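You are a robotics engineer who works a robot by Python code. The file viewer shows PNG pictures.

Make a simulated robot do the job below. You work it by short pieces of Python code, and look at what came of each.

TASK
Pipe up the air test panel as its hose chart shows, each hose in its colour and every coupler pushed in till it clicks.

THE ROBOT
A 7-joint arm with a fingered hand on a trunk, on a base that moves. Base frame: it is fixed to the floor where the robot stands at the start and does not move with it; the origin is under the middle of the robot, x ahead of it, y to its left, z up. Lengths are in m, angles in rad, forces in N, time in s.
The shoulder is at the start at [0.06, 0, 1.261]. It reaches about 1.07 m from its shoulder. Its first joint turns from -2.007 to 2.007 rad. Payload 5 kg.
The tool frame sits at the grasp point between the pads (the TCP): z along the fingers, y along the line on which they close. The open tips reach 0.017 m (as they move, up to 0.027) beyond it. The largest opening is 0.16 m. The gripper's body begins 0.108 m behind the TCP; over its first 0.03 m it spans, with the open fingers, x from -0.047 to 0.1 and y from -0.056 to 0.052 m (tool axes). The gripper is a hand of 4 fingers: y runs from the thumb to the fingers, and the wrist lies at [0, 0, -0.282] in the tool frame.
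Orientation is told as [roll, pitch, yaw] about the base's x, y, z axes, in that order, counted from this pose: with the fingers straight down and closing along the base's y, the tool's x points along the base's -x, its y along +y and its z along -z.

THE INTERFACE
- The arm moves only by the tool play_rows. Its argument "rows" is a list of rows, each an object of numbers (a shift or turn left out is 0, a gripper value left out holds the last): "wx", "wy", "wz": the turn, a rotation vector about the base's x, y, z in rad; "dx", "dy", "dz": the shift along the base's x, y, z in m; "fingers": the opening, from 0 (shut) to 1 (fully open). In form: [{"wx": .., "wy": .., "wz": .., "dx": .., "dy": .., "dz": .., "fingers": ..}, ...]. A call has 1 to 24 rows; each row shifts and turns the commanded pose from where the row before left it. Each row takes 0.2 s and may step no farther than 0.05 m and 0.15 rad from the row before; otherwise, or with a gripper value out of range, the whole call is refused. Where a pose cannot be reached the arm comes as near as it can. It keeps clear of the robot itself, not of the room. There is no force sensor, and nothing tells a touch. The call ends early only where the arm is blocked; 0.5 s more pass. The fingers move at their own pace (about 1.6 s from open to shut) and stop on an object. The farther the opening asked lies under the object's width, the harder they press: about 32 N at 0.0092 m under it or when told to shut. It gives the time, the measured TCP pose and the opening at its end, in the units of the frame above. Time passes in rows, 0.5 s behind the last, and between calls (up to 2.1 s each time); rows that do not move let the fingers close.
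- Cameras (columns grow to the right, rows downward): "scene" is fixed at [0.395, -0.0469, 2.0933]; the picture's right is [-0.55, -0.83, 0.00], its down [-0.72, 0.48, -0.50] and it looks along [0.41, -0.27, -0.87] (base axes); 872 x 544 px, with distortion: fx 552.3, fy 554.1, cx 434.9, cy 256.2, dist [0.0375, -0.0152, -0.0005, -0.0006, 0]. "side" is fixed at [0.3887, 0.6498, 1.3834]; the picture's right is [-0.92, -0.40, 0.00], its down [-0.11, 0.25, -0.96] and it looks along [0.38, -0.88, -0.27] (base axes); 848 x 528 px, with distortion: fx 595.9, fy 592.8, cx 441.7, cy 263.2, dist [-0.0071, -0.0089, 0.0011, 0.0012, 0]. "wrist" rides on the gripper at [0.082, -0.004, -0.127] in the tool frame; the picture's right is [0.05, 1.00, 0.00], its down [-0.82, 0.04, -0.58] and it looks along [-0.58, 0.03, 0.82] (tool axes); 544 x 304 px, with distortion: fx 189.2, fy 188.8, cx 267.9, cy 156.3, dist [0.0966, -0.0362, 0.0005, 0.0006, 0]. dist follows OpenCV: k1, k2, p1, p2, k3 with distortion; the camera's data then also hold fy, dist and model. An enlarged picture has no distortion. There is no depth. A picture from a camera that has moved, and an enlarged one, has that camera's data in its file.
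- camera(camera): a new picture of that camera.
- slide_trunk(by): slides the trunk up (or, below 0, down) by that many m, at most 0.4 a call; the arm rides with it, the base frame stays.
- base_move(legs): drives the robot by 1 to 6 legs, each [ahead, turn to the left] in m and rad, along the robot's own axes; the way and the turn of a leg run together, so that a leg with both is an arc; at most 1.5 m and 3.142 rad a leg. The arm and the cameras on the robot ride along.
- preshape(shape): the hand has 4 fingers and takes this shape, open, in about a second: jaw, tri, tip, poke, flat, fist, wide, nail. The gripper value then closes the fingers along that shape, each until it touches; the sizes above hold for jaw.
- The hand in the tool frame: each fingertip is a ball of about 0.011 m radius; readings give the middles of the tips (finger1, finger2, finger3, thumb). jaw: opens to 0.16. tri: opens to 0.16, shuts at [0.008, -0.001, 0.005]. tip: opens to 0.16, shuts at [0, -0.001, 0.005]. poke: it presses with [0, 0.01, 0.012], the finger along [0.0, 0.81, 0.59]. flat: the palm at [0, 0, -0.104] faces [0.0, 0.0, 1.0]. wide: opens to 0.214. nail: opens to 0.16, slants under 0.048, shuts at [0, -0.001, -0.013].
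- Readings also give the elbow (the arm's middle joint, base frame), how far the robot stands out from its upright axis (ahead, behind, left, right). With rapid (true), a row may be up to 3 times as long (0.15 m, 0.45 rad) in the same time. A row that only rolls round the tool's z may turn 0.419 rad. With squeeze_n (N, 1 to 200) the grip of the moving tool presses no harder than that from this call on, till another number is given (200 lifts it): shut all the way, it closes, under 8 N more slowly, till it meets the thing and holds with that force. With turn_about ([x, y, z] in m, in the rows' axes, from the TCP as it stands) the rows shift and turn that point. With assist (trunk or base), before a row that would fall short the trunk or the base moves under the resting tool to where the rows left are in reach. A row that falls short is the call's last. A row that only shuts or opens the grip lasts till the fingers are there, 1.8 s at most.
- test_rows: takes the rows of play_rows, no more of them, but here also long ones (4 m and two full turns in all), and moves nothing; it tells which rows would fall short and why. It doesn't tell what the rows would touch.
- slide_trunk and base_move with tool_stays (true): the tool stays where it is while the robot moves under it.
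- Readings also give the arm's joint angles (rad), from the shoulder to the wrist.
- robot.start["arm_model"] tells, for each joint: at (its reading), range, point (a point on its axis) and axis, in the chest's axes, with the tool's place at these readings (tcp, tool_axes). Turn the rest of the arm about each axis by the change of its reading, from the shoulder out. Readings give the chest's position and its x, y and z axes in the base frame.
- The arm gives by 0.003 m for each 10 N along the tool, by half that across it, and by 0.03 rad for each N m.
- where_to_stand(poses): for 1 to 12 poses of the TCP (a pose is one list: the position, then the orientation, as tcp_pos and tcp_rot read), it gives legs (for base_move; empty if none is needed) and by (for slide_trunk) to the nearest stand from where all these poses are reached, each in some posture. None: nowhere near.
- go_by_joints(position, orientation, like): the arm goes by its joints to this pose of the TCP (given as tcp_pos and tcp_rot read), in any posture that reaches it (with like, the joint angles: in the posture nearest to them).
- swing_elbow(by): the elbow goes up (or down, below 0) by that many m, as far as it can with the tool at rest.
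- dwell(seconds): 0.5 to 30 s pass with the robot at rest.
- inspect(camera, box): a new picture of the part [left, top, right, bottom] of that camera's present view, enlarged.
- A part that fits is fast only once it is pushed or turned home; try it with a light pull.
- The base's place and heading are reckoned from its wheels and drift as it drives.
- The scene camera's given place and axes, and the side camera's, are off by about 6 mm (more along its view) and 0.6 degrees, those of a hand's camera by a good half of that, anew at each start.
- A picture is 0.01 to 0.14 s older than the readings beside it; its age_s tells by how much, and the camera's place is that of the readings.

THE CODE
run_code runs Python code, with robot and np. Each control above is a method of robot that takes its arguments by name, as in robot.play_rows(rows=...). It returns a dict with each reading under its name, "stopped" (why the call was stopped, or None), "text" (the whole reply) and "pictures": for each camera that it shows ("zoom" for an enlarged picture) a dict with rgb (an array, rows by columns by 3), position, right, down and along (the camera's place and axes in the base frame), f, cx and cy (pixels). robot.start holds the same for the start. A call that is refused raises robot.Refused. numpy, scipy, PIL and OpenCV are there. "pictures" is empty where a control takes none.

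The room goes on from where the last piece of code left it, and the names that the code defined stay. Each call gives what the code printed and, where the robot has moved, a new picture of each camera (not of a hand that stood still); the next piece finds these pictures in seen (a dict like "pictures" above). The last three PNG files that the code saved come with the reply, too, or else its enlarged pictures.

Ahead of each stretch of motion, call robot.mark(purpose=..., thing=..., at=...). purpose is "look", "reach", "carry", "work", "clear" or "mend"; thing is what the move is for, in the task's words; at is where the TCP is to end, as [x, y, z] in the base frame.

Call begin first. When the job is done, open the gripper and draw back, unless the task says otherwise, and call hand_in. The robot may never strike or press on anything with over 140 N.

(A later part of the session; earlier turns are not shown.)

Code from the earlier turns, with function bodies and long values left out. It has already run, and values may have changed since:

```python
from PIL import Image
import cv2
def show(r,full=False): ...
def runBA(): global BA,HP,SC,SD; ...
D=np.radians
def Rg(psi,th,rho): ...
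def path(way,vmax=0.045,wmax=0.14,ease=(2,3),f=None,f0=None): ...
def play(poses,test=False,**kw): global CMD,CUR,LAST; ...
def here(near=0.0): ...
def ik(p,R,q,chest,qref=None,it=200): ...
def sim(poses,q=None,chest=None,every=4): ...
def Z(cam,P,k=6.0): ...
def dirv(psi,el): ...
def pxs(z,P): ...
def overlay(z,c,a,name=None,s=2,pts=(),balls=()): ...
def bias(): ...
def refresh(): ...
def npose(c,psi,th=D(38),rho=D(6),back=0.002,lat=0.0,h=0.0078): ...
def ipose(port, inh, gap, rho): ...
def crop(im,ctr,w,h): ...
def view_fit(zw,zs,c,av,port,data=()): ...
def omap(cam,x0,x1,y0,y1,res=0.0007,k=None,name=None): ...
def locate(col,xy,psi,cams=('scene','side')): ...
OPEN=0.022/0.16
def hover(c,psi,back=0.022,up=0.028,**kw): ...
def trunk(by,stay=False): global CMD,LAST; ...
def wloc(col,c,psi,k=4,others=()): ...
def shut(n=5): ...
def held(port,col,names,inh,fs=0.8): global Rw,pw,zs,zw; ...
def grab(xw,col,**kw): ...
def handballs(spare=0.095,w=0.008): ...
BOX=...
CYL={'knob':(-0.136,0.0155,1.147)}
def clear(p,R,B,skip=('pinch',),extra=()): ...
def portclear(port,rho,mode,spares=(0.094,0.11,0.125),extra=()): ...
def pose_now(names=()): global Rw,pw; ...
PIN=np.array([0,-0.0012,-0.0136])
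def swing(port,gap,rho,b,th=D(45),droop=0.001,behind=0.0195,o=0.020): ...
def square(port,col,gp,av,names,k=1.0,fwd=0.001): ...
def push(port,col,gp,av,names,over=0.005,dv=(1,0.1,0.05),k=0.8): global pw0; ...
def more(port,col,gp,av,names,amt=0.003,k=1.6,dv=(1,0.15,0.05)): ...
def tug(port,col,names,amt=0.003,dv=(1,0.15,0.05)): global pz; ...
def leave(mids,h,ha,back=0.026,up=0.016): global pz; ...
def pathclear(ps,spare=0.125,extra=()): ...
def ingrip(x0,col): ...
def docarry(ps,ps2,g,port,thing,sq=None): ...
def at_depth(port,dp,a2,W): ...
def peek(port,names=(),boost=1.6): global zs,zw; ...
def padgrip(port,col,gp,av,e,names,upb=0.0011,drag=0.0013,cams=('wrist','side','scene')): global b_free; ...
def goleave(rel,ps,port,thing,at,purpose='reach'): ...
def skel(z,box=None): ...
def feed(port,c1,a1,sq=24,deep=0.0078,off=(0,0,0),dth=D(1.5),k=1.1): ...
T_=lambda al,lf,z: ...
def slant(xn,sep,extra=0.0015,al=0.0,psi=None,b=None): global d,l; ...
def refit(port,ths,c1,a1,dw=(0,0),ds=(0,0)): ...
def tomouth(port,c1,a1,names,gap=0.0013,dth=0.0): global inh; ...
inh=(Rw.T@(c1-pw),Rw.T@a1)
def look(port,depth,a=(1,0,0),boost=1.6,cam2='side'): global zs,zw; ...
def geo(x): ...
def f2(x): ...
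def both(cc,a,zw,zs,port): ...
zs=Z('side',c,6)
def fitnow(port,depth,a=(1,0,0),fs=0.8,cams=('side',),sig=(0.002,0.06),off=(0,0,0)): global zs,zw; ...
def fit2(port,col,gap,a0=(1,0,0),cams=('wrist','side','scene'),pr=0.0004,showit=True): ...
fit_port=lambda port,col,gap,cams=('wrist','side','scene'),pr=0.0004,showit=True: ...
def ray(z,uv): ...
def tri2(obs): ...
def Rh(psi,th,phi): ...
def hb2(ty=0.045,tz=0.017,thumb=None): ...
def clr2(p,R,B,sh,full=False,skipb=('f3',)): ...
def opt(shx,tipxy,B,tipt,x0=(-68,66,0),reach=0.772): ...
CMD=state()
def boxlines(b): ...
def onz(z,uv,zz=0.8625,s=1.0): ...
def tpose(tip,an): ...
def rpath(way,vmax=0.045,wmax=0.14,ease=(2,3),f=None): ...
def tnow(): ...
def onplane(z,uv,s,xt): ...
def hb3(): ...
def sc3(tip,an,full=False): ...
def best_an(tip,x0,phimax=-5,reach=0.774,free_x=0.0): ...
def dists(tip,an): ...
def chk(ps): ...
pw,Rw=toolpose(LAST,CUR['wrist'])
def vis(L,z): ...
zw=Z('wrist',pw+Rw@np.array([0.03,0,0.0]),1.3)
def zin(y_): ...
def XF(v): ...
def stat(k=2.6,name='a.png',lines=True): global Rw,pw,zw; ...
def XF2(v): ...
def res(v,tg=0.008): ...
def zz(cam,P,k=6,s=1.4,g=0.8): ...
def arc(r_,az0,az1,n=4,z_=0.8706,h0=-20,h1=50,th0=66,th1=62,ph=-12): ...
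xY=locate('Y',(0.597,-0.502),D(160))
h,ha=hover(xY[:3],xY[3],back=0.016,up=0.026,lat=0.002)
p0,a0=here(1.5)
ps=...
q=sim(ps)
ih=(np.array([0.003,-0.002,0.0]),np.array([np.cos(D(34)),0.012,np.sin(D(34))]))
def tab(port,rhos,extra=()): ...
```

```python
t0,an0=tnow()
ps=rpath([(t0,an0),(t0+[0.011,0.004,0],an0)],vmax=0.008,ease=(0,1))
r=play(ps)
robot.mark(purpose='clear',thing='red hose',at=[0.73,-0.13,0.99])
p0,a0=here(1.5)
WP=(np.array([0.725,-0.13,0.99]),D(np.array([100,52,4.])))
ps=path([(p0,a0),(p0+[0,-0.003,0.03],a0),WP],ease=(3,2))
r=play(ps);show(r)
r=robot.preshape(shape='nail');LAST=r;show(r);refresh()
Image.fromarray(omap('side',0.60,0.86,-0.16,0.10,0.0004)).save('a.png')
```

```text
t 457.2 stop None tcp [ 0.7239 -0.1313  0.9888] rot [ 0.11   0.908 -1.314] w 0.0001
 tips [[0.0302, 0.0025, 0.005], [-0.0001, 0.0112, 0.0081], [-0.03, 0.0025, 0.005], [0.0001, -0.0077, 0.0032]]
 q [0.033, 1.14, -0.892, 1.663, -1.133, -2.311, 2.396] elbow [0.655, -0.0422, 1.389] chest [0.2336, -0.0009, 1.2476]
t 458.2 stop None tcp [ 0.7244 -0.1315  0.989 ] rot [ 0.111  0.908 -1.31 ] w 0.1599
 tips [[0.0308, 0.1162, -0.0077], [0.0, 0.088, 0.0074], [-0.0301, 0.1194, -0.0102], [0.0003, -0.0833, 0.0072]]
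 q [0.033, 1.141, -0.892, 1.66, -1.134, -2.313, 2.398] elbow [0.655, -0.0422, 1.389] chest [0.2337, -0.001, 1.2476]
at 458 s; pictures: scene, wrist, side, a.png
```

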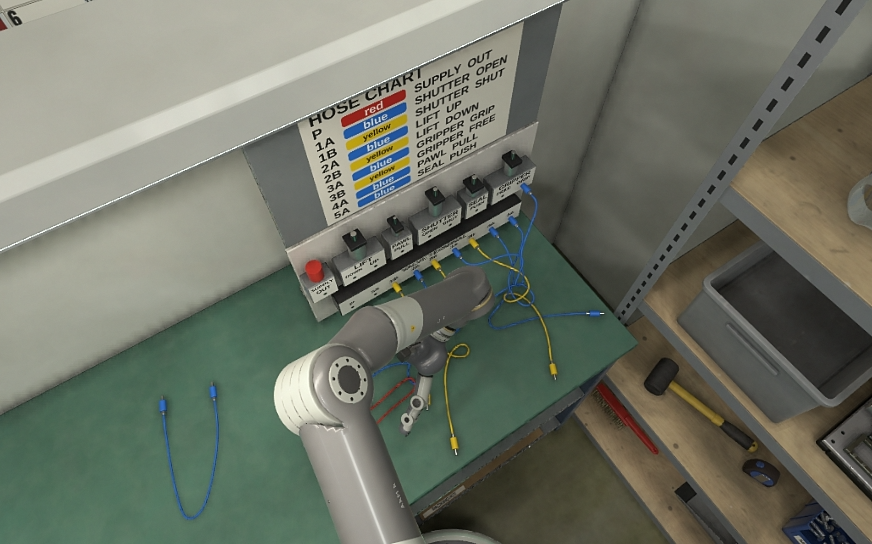

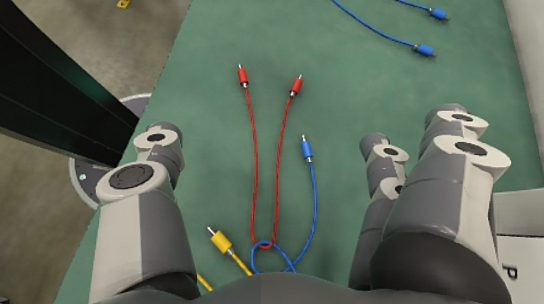

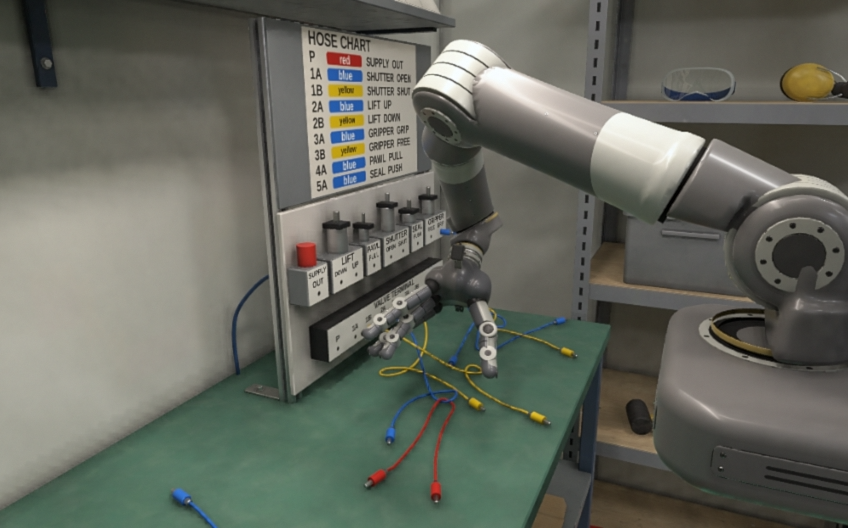

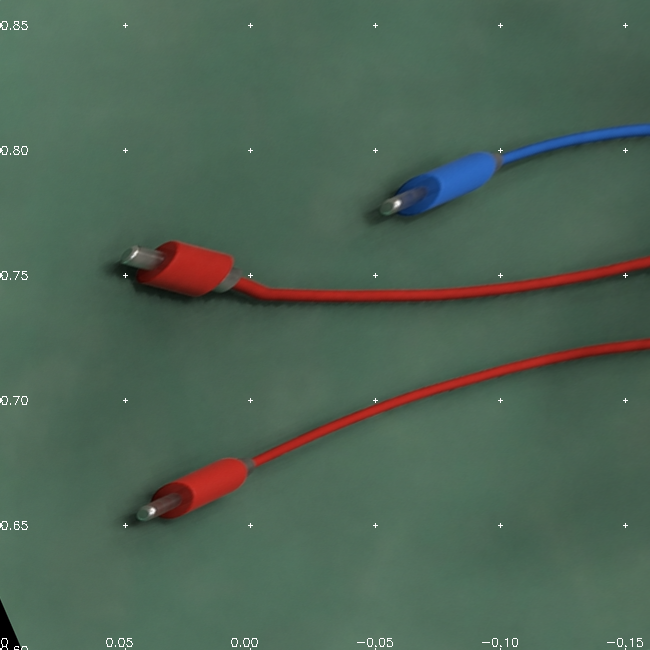

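```python
h,ha=hover(xY[:3],xY[3]-D(2),back=0.016,up=0.026,lat=0.002,rho=D(5.5))
ps=path([here(1.5),(np.array([0.655,-0.34,0.98]),D(np.array([126,42,5.]))),(h+[0.008,0.022,0.032],ha-D(np.array([5,0,0]))),(h,ha)],f=OPEN,wmax=0.147,vmax=0.048)
q=sim(ps);g,a,d=npose(xY[:3],xY[3]-D(2),rho=D(5.5));print(ik(g,Rg(*a),q,np.array(LAST['chest position'])))
print(pathclear(ps))
robot.mark(purpose='reach',thing='yellow hose coupler (3B) for FREE',at=g.tolist())
r=play(ps);show(r);refresh()
xw,z=wloc('Y',xY[:3],xY[3],3.5);print(bias()*1000)
```

```text
0 [ 0.04  1.15 -0.91  1.64 -1.15 -2.32  2.37] 0.0 elbow [ 0.66 -0.05  1.38] wrist [ 0.75 -0.36  1.17]
4 [ 0.23  1.31 -1.06  1.33 -1.25 -2.43  2.11] 0.0 elbow [ 0.65 -0.12  1.33] wrist [ 0.75 -0.47  1.19]
8 [ 0.55  1.52 -1.14  0.78 -1.29 -2.45  1.86] 0.0001 elbow [ 0.6  -0.24  1.25] wrist [ 0.75 -0.59  1.16]
11 [ 0.72  1.65 -1.15  0.45 -1.3  -2.45  1.85] 0.0001 elbow [ 0.56 -0.28  1.2 ] wrist [ 0.75 -0.62  1.12]
(array([ 0.6417,  1.6772, -1.2145,  0.6073, -1.3175, -2.3313,  1.6802]), np.float64(1.026057510603934e-05))
(np.float64(28.5), 11, ('f3', 'bench'))
t 461.1 stop None tcp [ 0.6126 -0.5126  0.8934] rot [ 0.121  0.66  -0.438] w 0.0247
 tips [[0.03, 0.1241, -0.0146], [0.0004, 0.0217, -0.0126], [-0.0302, 0.1237, -0.0141], [-0.0003, -0.0258, -0.0138]]
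 q [0.754, 1.651, -1.098, 0.389, -1.323, -2.48, 1.895] elbow [0.5524, -0.2904, 1.1967] chest [0.2332, 0.001, 1.2456]
coupler [ 0.5963 -0.5026  0.8674] 152.70096604669024 0.00013014068992771402 [260]
[-0.625   1.9102  2.0511]
at 461 s; pictures: scene, wrist, side, a.png
```

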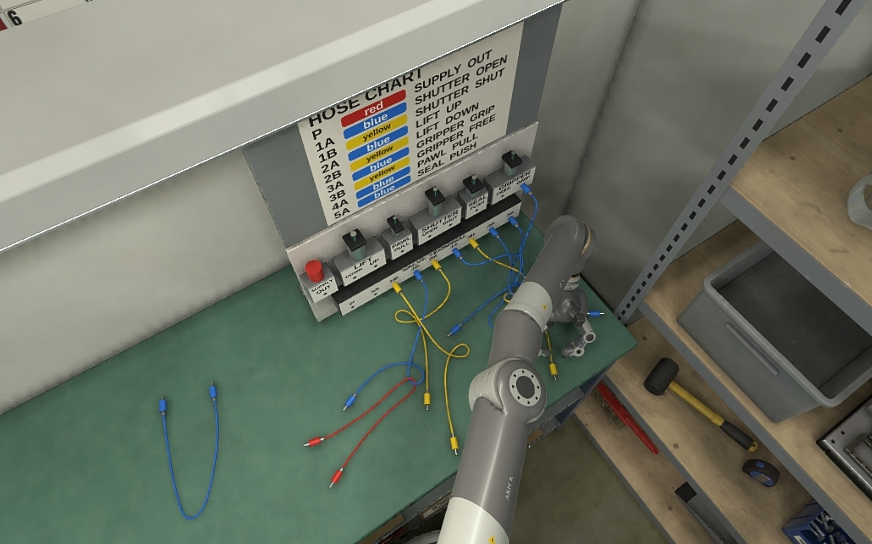

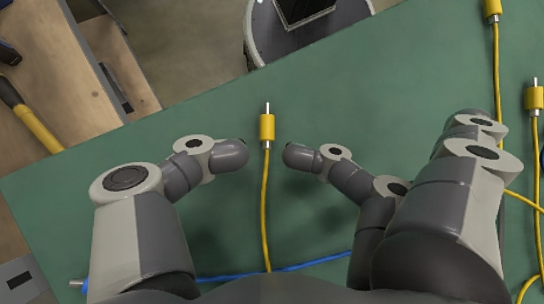

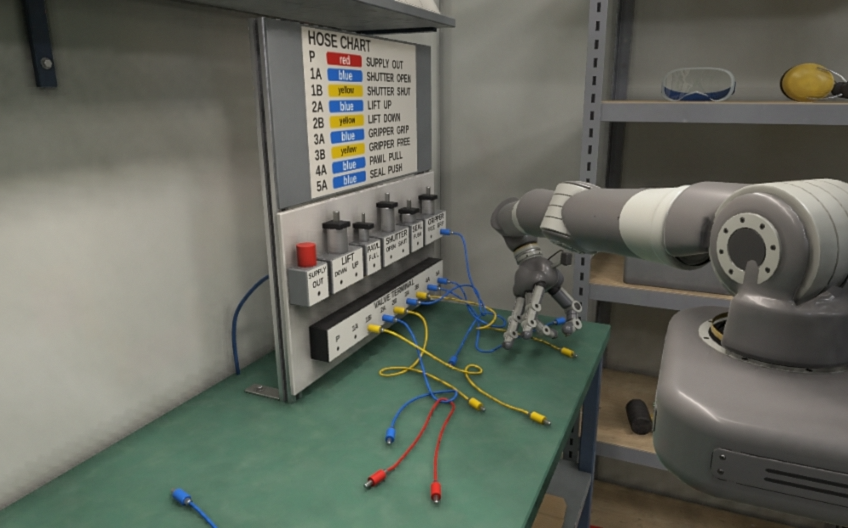

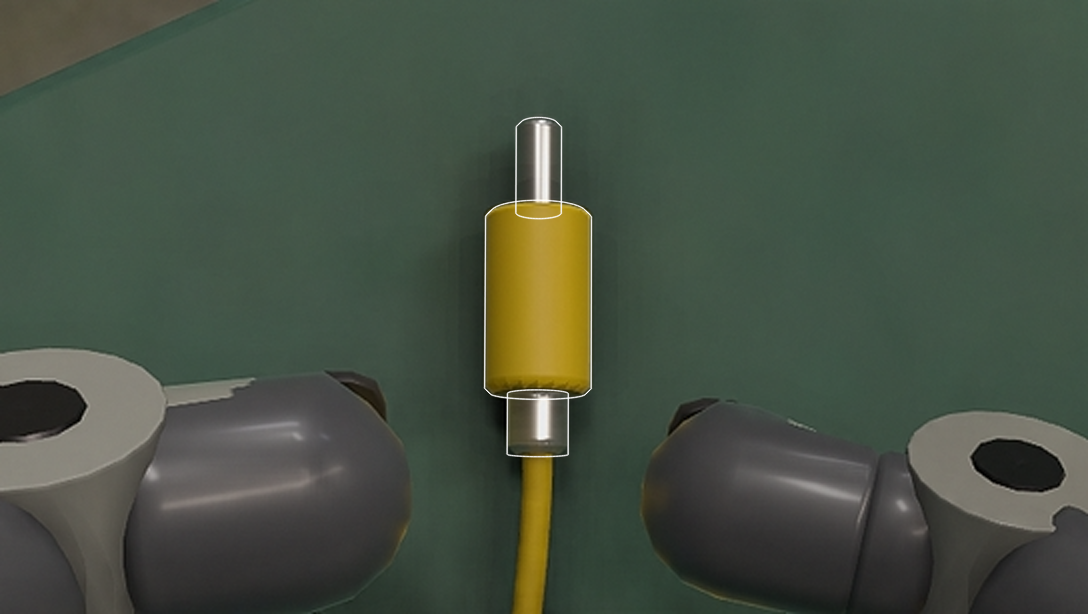

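```python
xw,inh,perp,ax=grab(xw,'Y',lat=0.002,back0=0.008,back=-0.0005,h=0.006)
```

```text
q end [ 0.6268  1.6687 -1.2106  0.6395 -1.3559 -2.304   1.6128] 2.5724218176238812e-06
t 462.5 stop None tcp [ 0.5954 -0.5023  0.8684] rot [ 0.139  0.658 -0.397] w 0.0222
 tips [[0.0298, 0.1245, -0.0151], [0.0004, 0.0217, -0.0126], [-0.0294, 0.1255, -0.0156], [0.0002, -0.0246, -0.0143]]
 q [0.642, 1.669, -1.199, 0.623, -1.356, -2.313, 1.628] elbow [0.5789, -0.2584, 1.1948] chest [0.233, 0.0005, 1.2456]
coupler [ 0.5965 -0.5008  0.8674] 152.673202291812 0.00012331850582065026 [323]
in hand mm [-0.4972  2.432   0.0016] [ 0.7887 -0.0054  0.6147] tcp z 0.8674404490446596 cmd-meas [-0.2548  1.4135  1.6107] [152.3611  37.9662   6.2513]
below TCP mm 0.3068588322820953 ahead mm -0.4043375372680258
at 463 s; pictures: scene, wrist, side, a.png
```

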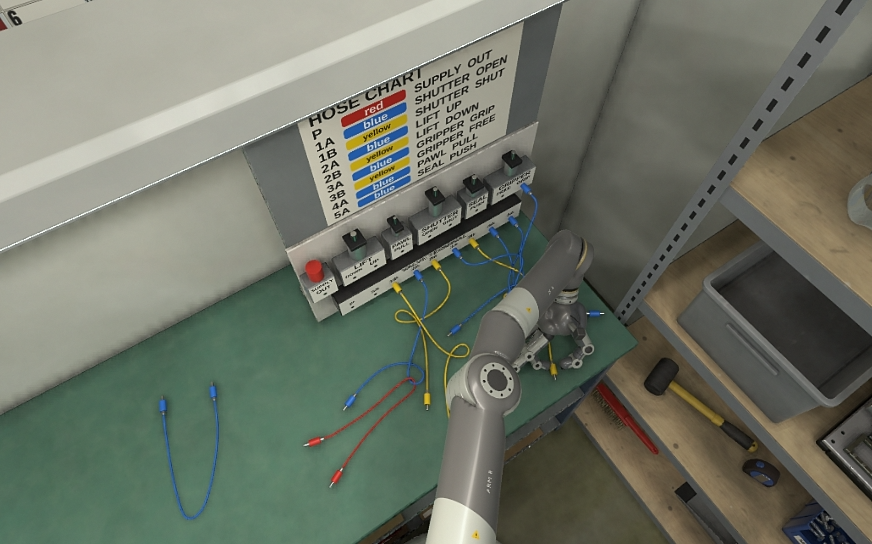

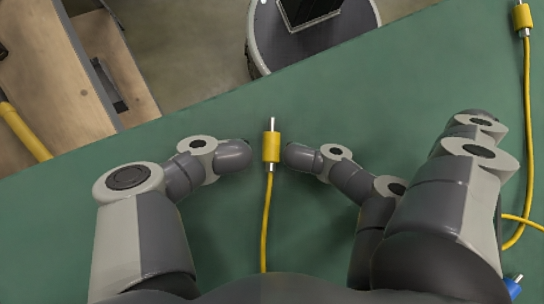

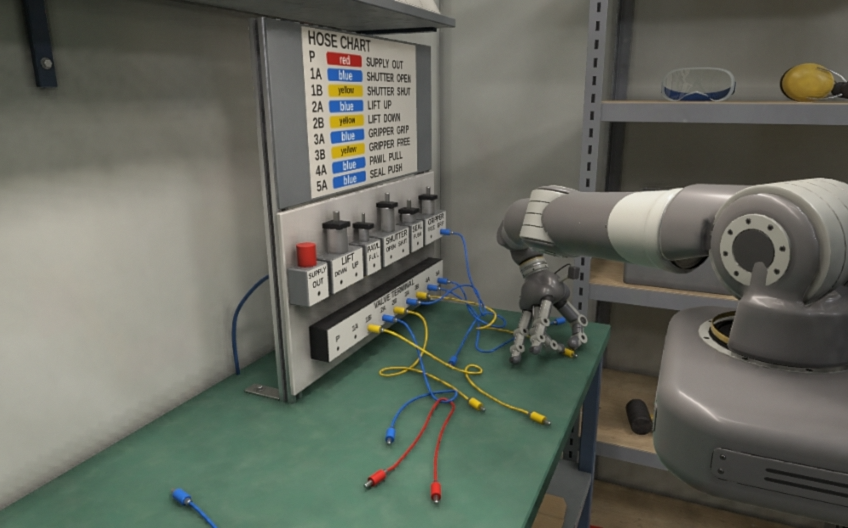

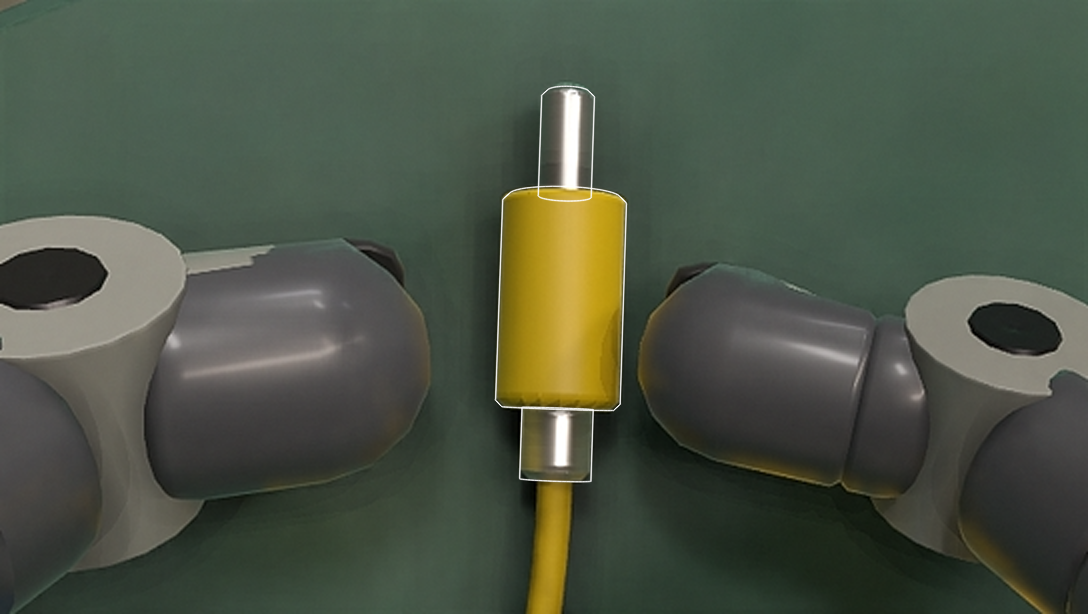

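```python
play([(CMD[0]+[0,0,-0.0008],CMD[1],None)]);shut(6)
inh=(inh[0]+CMD[1].T@np.array([0,0,0.0008]),inh[1])
inh=ingrip(xw,'Y');print(inh,LAST['fingertips'])
```

```text
width 0.0053 t 464.6
in hand [-1.001  -2.3332 -1.2403] [ 0.7886 -0.      0.6149]
(array([-0.0015, -0.0023, -0.    ]), array([0.8296, 0.012 , 0.5584])) [[0.0298, 0.1162, -0.008], [0.0006, 0.0115, -0.0125], [-0.03, 0.1186, -0.0088], [0.0, -0.0179, -0.0143]]
at 465 s; pictures: scene, wrist, side, a.png
```

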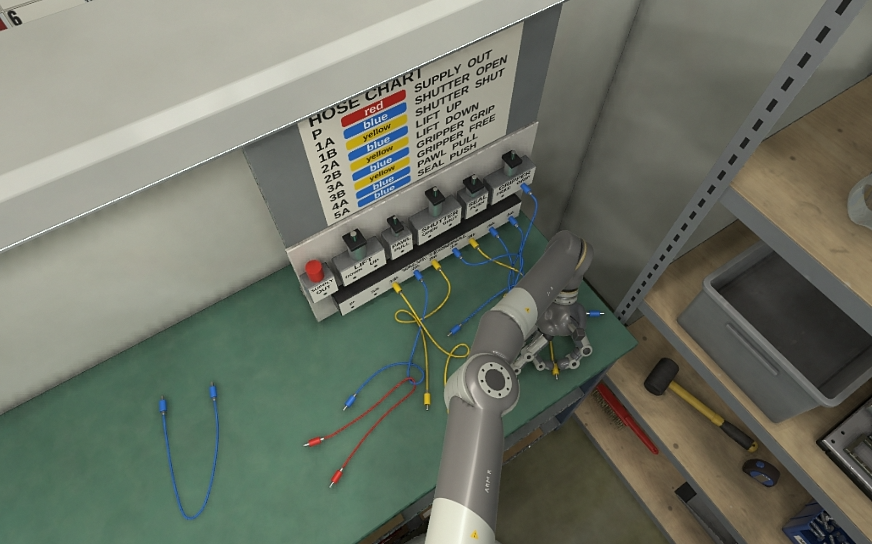

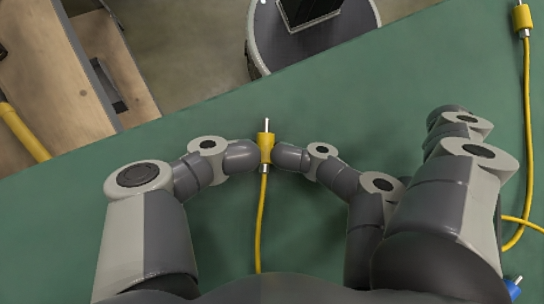

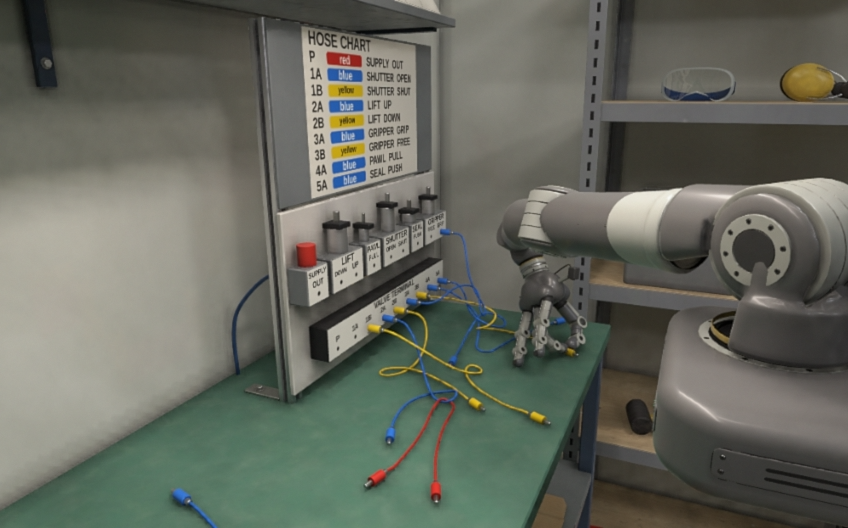

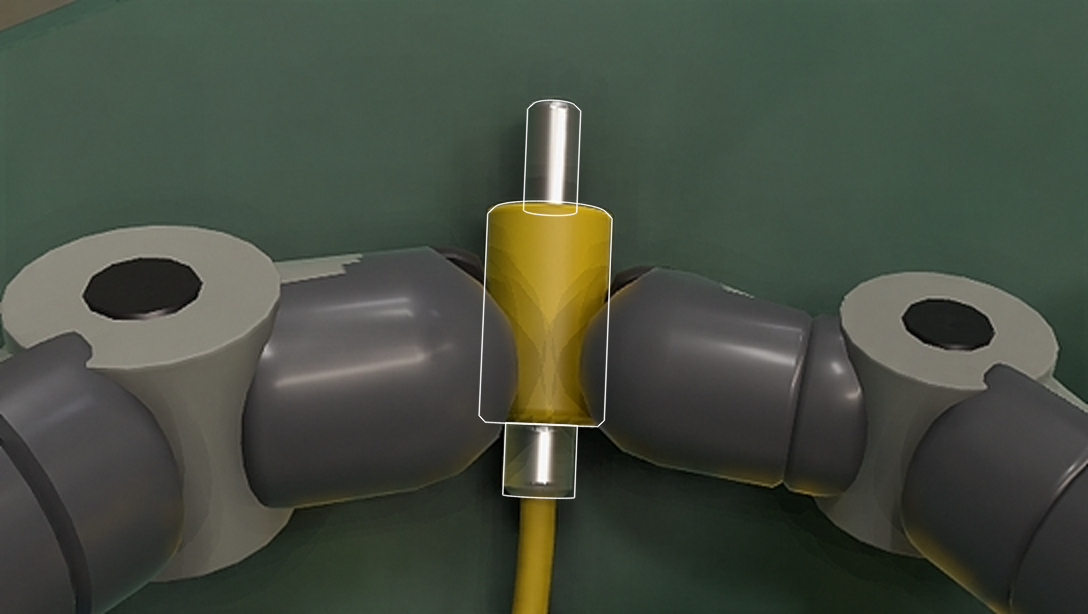

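```python
g,a=ipose('FREE',inh,0.005,D(31));g=g+[0.0005,0,0];p0,a0=here(2.6);d=dirv(a0[0],0)
M=(np.array([0.70,-0.46,0.965]),D(np.array([70,35,18.])))
psA=path([(p0,a0),(p0+[0,0.004,0.025]-0.002*d,a0-D(np.array([2,0,0]))),(np.array([0.635,-0.46,0.93]),D(np.array([120,37,9.]))),M],ease=(3,2),wmax=0.147)
q=sim(psA,every=3)
for up in(0.0,0.05,0.1):
    print(up)
    psB=path([(M[0]+[0,0,up],M[1]),(np.array([0.80,-0.53,1.068]),D(np.array([25,34,28.]))),(g+[-0.04,0,0.002],a),(g,a)],ease=(2,1),wmax=0.147)
    sim(psB,q,np.array(LAST['chest position'])+[0,0,up],every=40)
    R=Rg(0,D(55),D(33));print(ik(HP['FREE']+[-0.018,0,0]-R@PIN,R,sim(psB,q,np.array(LAST['chest position'])+[0,0,up],every=400),np.array(LAST['chest position'])+[0,0,up]))
print(pathclear(psB,0.112,('GRIP',)))
```

```text
0 [ 0.62  1.65 -1.21  0.66 -1.36 -2.31  1.62] 0.0 elbow [ 0.59 -0.25  1.2 ] wrist [ 0.74 -0.6   1.1 ]
3 [ 0.64  1.53 -1.06  0.75 -1.29 -2.42  1.93] 0.0001 elbow [ 0.58 -0.26  1.24] wrist [ 0.72 -0.61  1.14]
6 [ 0.68  1.42 -0.94  0.87 -1.19 -2.38  2.22] 0.0 elbow [ 0.57 -0.27  1.28] wrist [ 0.67 -0.63  1.16]
9 [ 0.65  1.31 -0.94  1.13 -1.09 -2.2   2.3 ] 0.0 elbow [ 0.58 -0.25  1.32] wrist [ 0.61 -0.62  1.18]
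12 [ 0.57  1.25 -0.97  1.36 -1.   -2.05  2.3 ] 0.0 elbow [ 0.59 -0.23  1.35] wrist [ 0.58 -0.59  1.18]
0.0
0 [ 0.56  1.23 -0.97  1.38 -0.99 -2.03  2.31] 0.0 elbow [ 0.59 -0.22  1.36] wrist [ 0.57 -0.58  1.19]
11 [ 0.23  1.18 -1.07  1.29 -1.16 -0.85  3.  ] 0.0001 elbow [ 0.64 -0.12  1.37] wrist [ 0.76 -0.48  1.27]
0 [ 0.56  1.23 -0.97  1.38 -0.99 -2.03  2.31] 0.0 elbow [ 0.59 -0.22  1.36] wrist [ 0.57 -0.58  1.19]
11 [ 0.23  1.18 -1.07  1.29 -1.16 -0.85  3.  ] 0.0001 elbow [ 0.64 -0.12  1.37] wrist [ 0.76 -0.48  1.27]
(array([ 0.3976,  1.1778, -0.8513,  1.3307, -0.6102, -1.045 ,  2.4565]), np.float64(9.191176579464527e-07))
0.05
0 [ 0.56  1.23 -0.97  1.38 -0.99 -2.02  2.3 ] 0.0 elbow [ 0.59 -0.22  1.4 ] wrist [ 0.57 -0.58  1.24]
11 [ 0.2   1.34 -1.19  1.29 -0.94 -0.93  2.99] 0.0 elbow [ 0.66 -0.11  1.37] wrist [ 0.76 -0.48  1.27]
0 [ 0.56  1.23 -0.97  1.38 -0.99 -2.02  2.3 ] 0.0 elbow [ 0.59 -0.22  1.4 ] wrist [ 0.57 -0.58  1.24]
11 [ 0.2   1.34 -1.19  1.29 -0.94 -0.93  2.99] 0.0 elbow [ 0.66 -0.11  1.37] wrist [ 0.76 -0.48  1.27]
(array([ 0.3424,  1.35  , -0.9916,  1.3028, -0.4067, -1.1403,  2.5219]), np.float64(4.781317641396652e-07))
0.1
0 [ 0.56  1.24 -0.97  1.38 -0.98 -2.02  2.3 ] 0.0 elbow [ 0.59 -0.23  1.45] wrist [ 0.57 -0.58  1.28]
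11 [ 0.22  1.4  -1.12  1.27 -0.89 -0.87  2.91] 0.0 elbow [ 0.66 -0.12  1.4 ] wrist [ 0.76 -0.48  1.27]
0 [ 0.56  1.24 -0.97  1.38 -0.98 -2.02  2.3 ] 0.0 elbow [ 0.59 -0.23  1.45] wrist [ 0.57 -0.58  1.28]
11 [ 0.22  1.4  -1.12  1.27 -0.89 -0.87  2.91] 0.0 elbow [ 0.66 -0.12  1.4 ] wrist [ 0.76 -0.48  1.27]
(array([ 0.3704,  1.4247, -0.9473,  1.2558, -0.3457, -1.1185,  2.4532]), np.float64(6.190858199088526e-07))
(np.float64(13.7), 11, ('f1', 'cgcap'))
at 465 s; pictures: none, as the robot has not moved
```

```python
robot.mark(purpose='carry',thing='yellow hose coupler to port FREE',at=(g+[0.011,0,0]).tolist())
r=play(psA,squeeze_n=8);show(r)
assert not r['stopped'] and r['width']>0.002
trunk(0.1)
psB=path([here(1.0),(np.array([0.80,-0.53,1.068]),D(np.array([25,34,28.]))),(g+[-0.04,0,0.002],a)],ease=(2,1),wmax=0.147)
ps2=path([(g+[-0.04,0,0.002],a),(g,a)],vmax=0.016,ease=(0,3))
play(psB+ps2,test=True)
refresh();Image.fromarray(zz('wrist',CMD[0],3.5)).save('a.png')
```

```text
t 467.8 stop None tcp [ 0.7002 -0.4625  0.963 ] rot [ 0.375  0.579 -1.714] w 0.0039
 tips [[0.03, 0.0955, 0.0049], [0.0005, 0.0122, -0.0112], [-0.0306, 0.0939, 0.0038], [0.0001, -0.0175, -0.0141]]
 q [0.567, 1.264, -0.984, 1.356, -0.972, -2.061, 2.306] elbow [0.5929, -0.2277, 1.3461] chest [0.2339, -0.0009, 1.2475]
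t 469.6 stop None tcp [ 0.6998 -0.4614  1.0626] rot [ 0.375  0.579 -1.712] w 0.0039
 tips [[0.03, 0.0955, 0.0049], [0.0005, 0.0122, -0.0112], [-0.0306, 0.0939, 0.0038], [0.0001, -0.0175, -0.0141]]
 q [0.564, 1.267, -0.991, 1.354, -0.963, -2.068, 2.311] elbow [0.5946, -0.2272, 1.4437] chest [0.2341, 0.0003, 1.3465]
every row is in reach
fingertips at the last pose, as now bent (base frame): [[0.949, -0.67, 1.125], [0.915, -0.602, 1.078], [0.899, -0.687, 1.096], [0.913, -0.576, 1.066]]
at 470 s; pictures: scene, wrist, side, a.png
```

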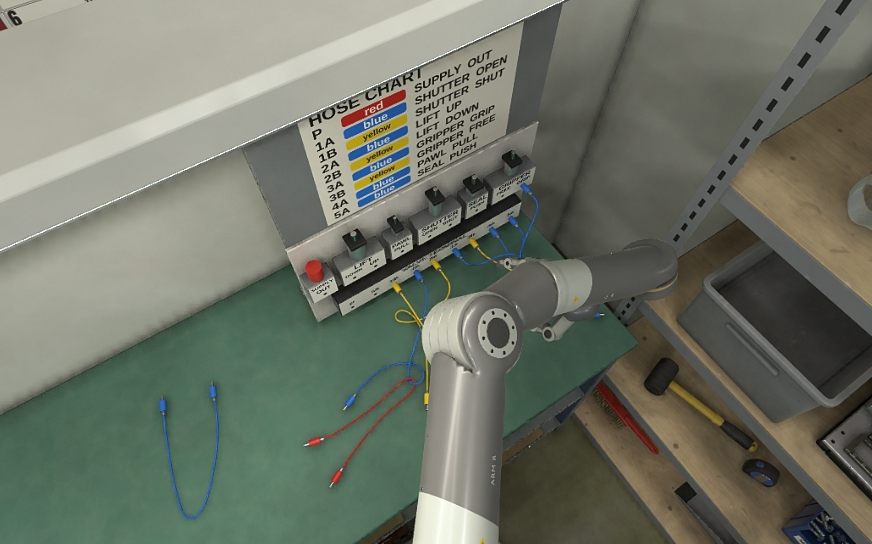

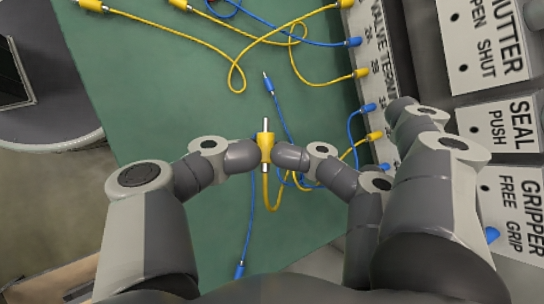

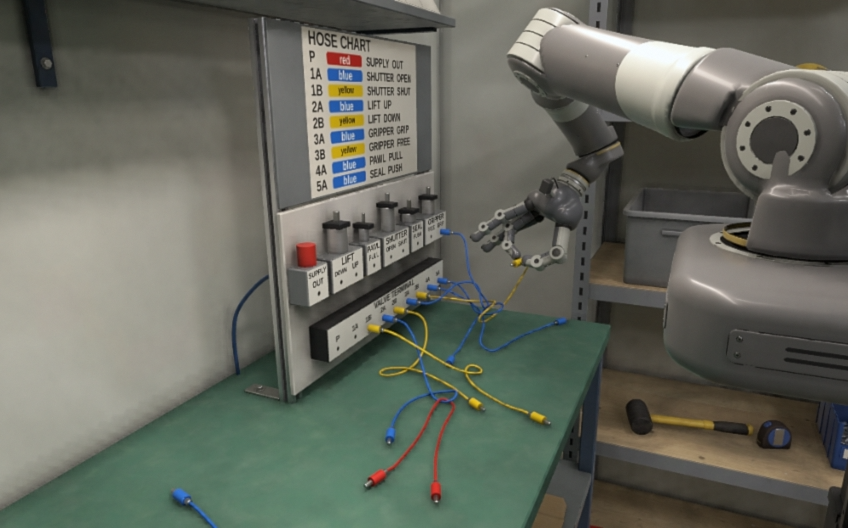

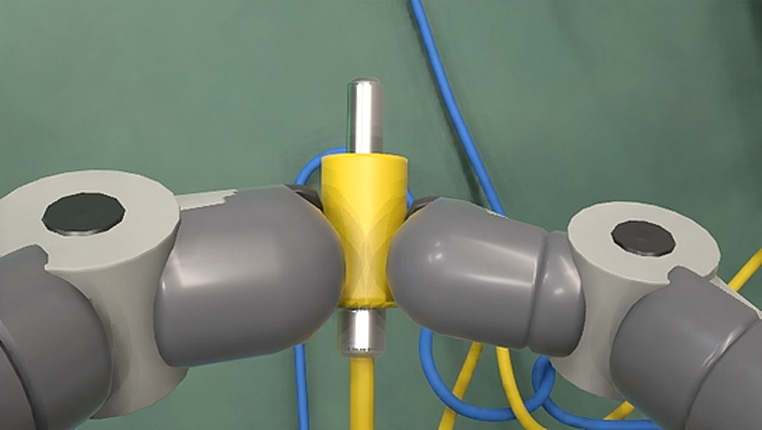

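```python
print(pathclear(psB+ps2,0.095,('GRIP',)))
r=play(psB);assert not r['stopped'] and r['width']>0.002
r=play(ps2);show(r)
names=['PUSH','SHUT','OPEN']
c1,a1=held('FREE','Y',names,inh)
```

```text
(np.float64(2.0), 14, ('f1', 'grip'))
t 473.6 stop None tcp [ 0.9219 -0.5977  1.0637] rot [ 0.622  0.498 -2.804] w 0.0035
 tips [[0.03, 0.0955, 0.0049], [-0.0002, 0.0108, -0.0114], [-0.0296, 0.0937, 0.005], [-0.0002, -0.0167, -0.0129]]
 q [0.267, 1.326, -0.993, 1.264, -0.988, -0.768, 2.829] elbow [0.652, -0.1324, 1.4196] chest [0.2343, 0.0004, 1.3473]
PUSH [ 4.3 -0.7] | 
tip-hole mm [-2.4051 -2.6665 -3.2345] axis [0.9953 0.0331 0.091 ] in hand [-2.5671 -2.7277  2.9851] [0.8787 0.0243 0.4767] cmd-meas [-1.3934  2.2201  2.549 ] pnp 0.3
at 474 s; pictures: scene, wrist, side, a.png
```

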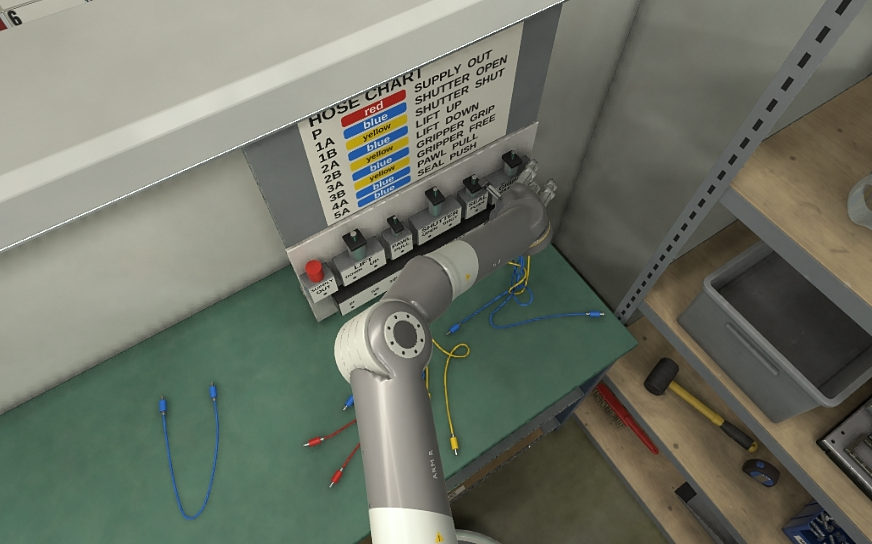

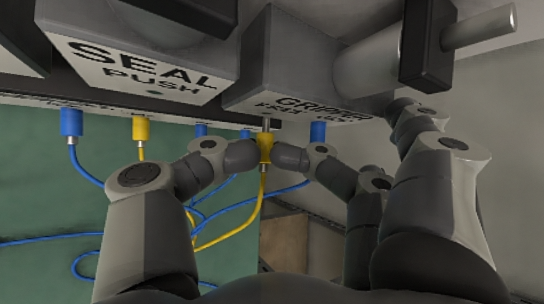

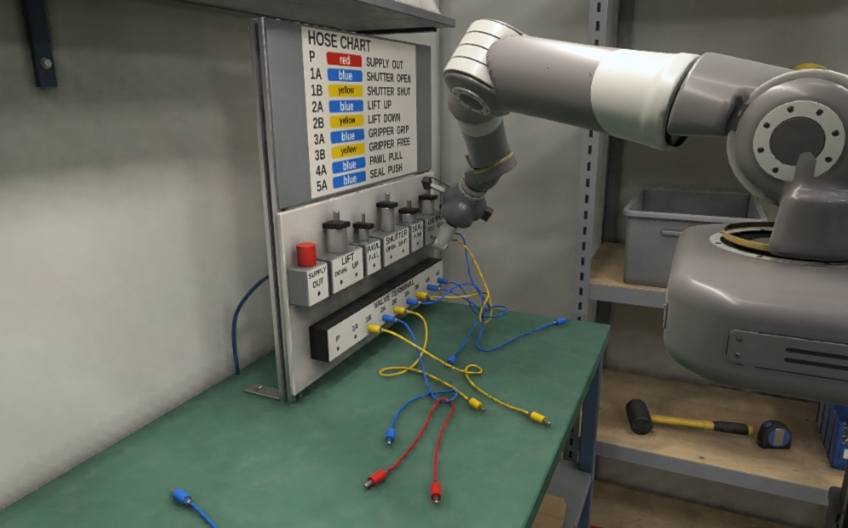

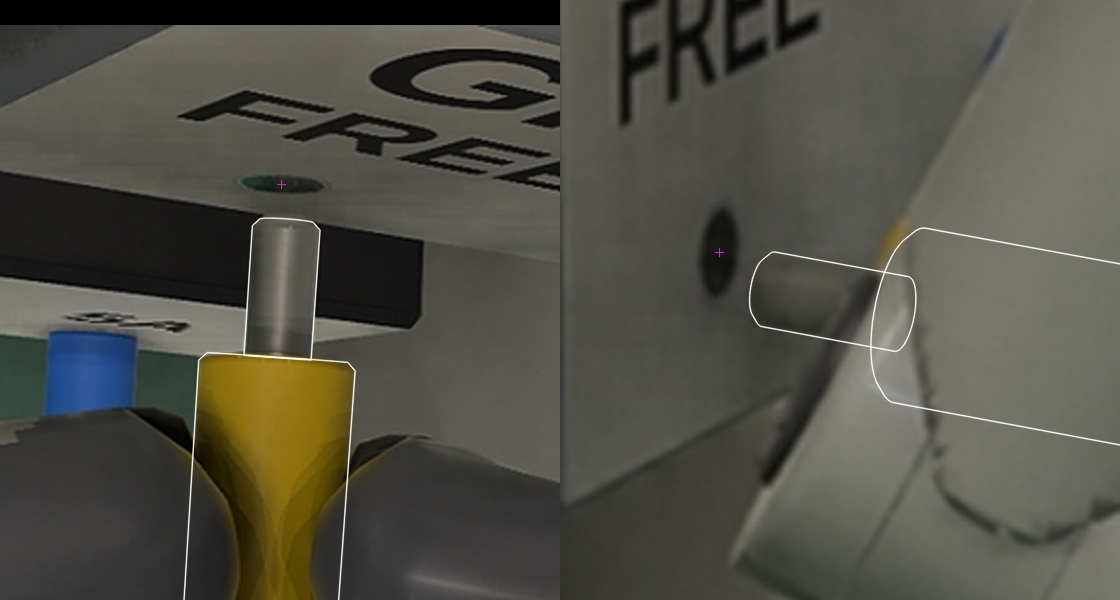

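```python
def sidecrop(port,c,a,cam='side',s=6,n=3,off=0.02):
    zs_=[Z(cam,c+[off,0,0],6) for i in range(n)];z=dict(zs_[0]);im=np.mean([q['rgb'].astype(float) for q in zs_],0)
    u=pxs(z,c+a*0.02)[0];x0,y0=int(u[0])-50,int(u[1])-50;sub=im[max(y0,0):y0+100,max(x0,0):x0+100];lo,hi=np.percentile(sub,[0.5,99])
    z['rgb']=np.clip((im-lo)/(hi-lo)*255,0,255).astype(np.uint8)
    A=crop(overlay(z,c,a,None,s,pts=[HP[port]]),u*s,600,600);B=crop(cv2.resize(z['rgb'],None,fx=s,fy=s,interpolation=cv2.INTER_CUBIC),u*s,600,600)
    Image.fromarray(np.hstack([A,B])).save('b.png')
sidecrop('FREE',c1,a1)
for rho in(30,31,32,33,34):
    print(rho,[[int(round(clear(HP['FREE']+[x,0,0.0025],Rg(0,D(th),D(rho)),handballs(0.095),extra=('GRIP',))[0]*1000)) for x in(-0.024,-0.019,-0.017)] for th in(30,33,36)])
```

```text
30 [[0, -1, -3], [1, 0, -1], [2, 2, 0]]
31 [[1, -2, -4], [2, 0, -2], [4, 1, 0]]
32 [[2, -3, -5], [3, -1, -3], [4, 1, -1]]
33 [[1, -4, -5], [2, -2, -3], [3, 0, -2]]
34 [[0, -4, -6], [1, -2, -4], [3, -2, -3]]
at 474 s; pictures: b.png
```

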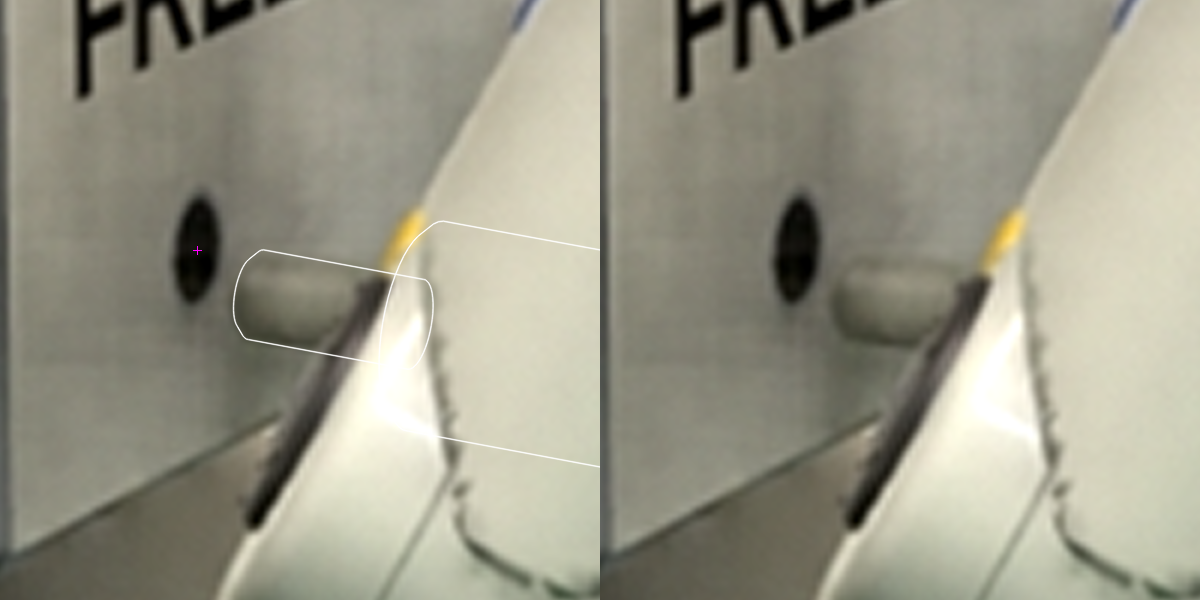

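```python
tip=c1+a1*0.024+[0,-0.0001,-0.0002]
av=Rw@np.array([np.cos(D(37)),0.02,np.sin(D(37))]);av/=np.linalg.norm(av);c2=tip-av*0.024
print(av,Rw.T@(c2-pw)*1000,(tip-HP['FREE'])*1000)
view_fit(zw,zs,c2,av,'FREE');sidecrop('FREE',c2,av)
```

```text
[ 0.9985 -0.0394 -0.0386] [-0.7653 -2.6419  0.1701] [-2.4051 -2.7665 -3.4345]
at 474 s; pictures: a.png, b.png
```

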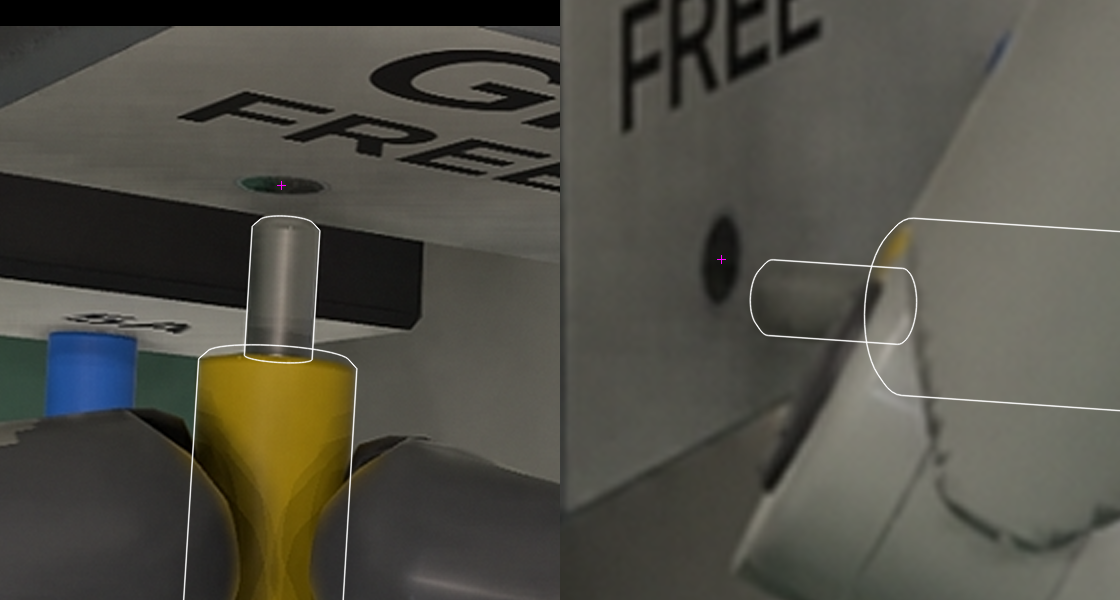

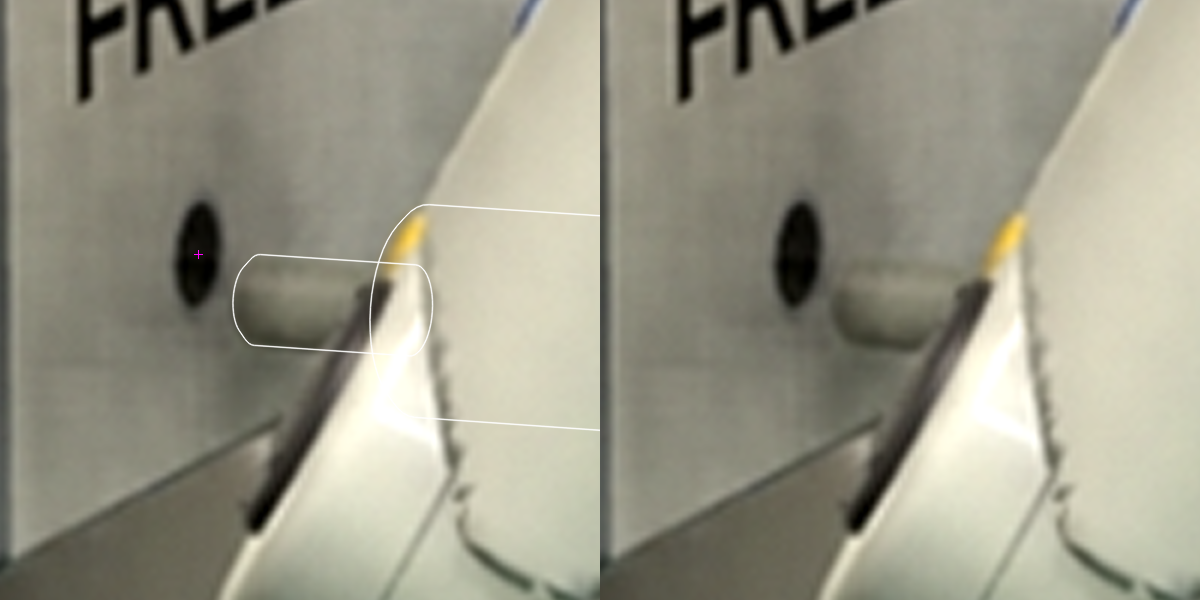

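```python
tip=tip+[0,-0.00015,-0.0003]
av=Rw@np.array([np.cos(D(34.5)),0.02,np.sin(D(34.5))]);av/=np.linalg.norm(av);c2=tip-av*0.024
print(av,Rw.T@(c2-pw)*1000)
c1,a1=tomouth('FREE',c2,av,['PUSH'],gap=0.0008,dth=D(0.5));sidecrop('FREE',c1,a1)
```

```text
[ 0.9999 -0.0171 -0.0012] [-1.5636 -2.6671  1.2973]
clear (np.float64(0.00838739344059723), 'f1', 'cgcap')
t 474.4 stop None tcp [ 0.9225 -0.5935  1.0689] rot [ 0.632  0.501 -2.793] w 0.0035
 tips [[0.03, 0.0955, 0.0049], [-0.0002, 0.0108, -0.0114], [-0.0296, 0.0937, 0.005], [-0.0002, -0.0167, -0.0129]]
 q [0.262, 1.316, -0.99, 1.281, -0.969, -0.771, 2.8] elbow [0.6538, -0.129, 1.4241] chest [0.2341, 0.0004, 1.3473]
[ 0.8021 34.0325 30.9975]
PUSH [ 3.4 -2.5] | 
cmd-meas [0.1306 1.9334 0.9613]
tip-hole mm [-2.3296  0.3624  1.5478] axis [ 0.9999 -0.0096  0.0053]
at 474 s; pictures: scene, wrist, side, a.png, b.png
```

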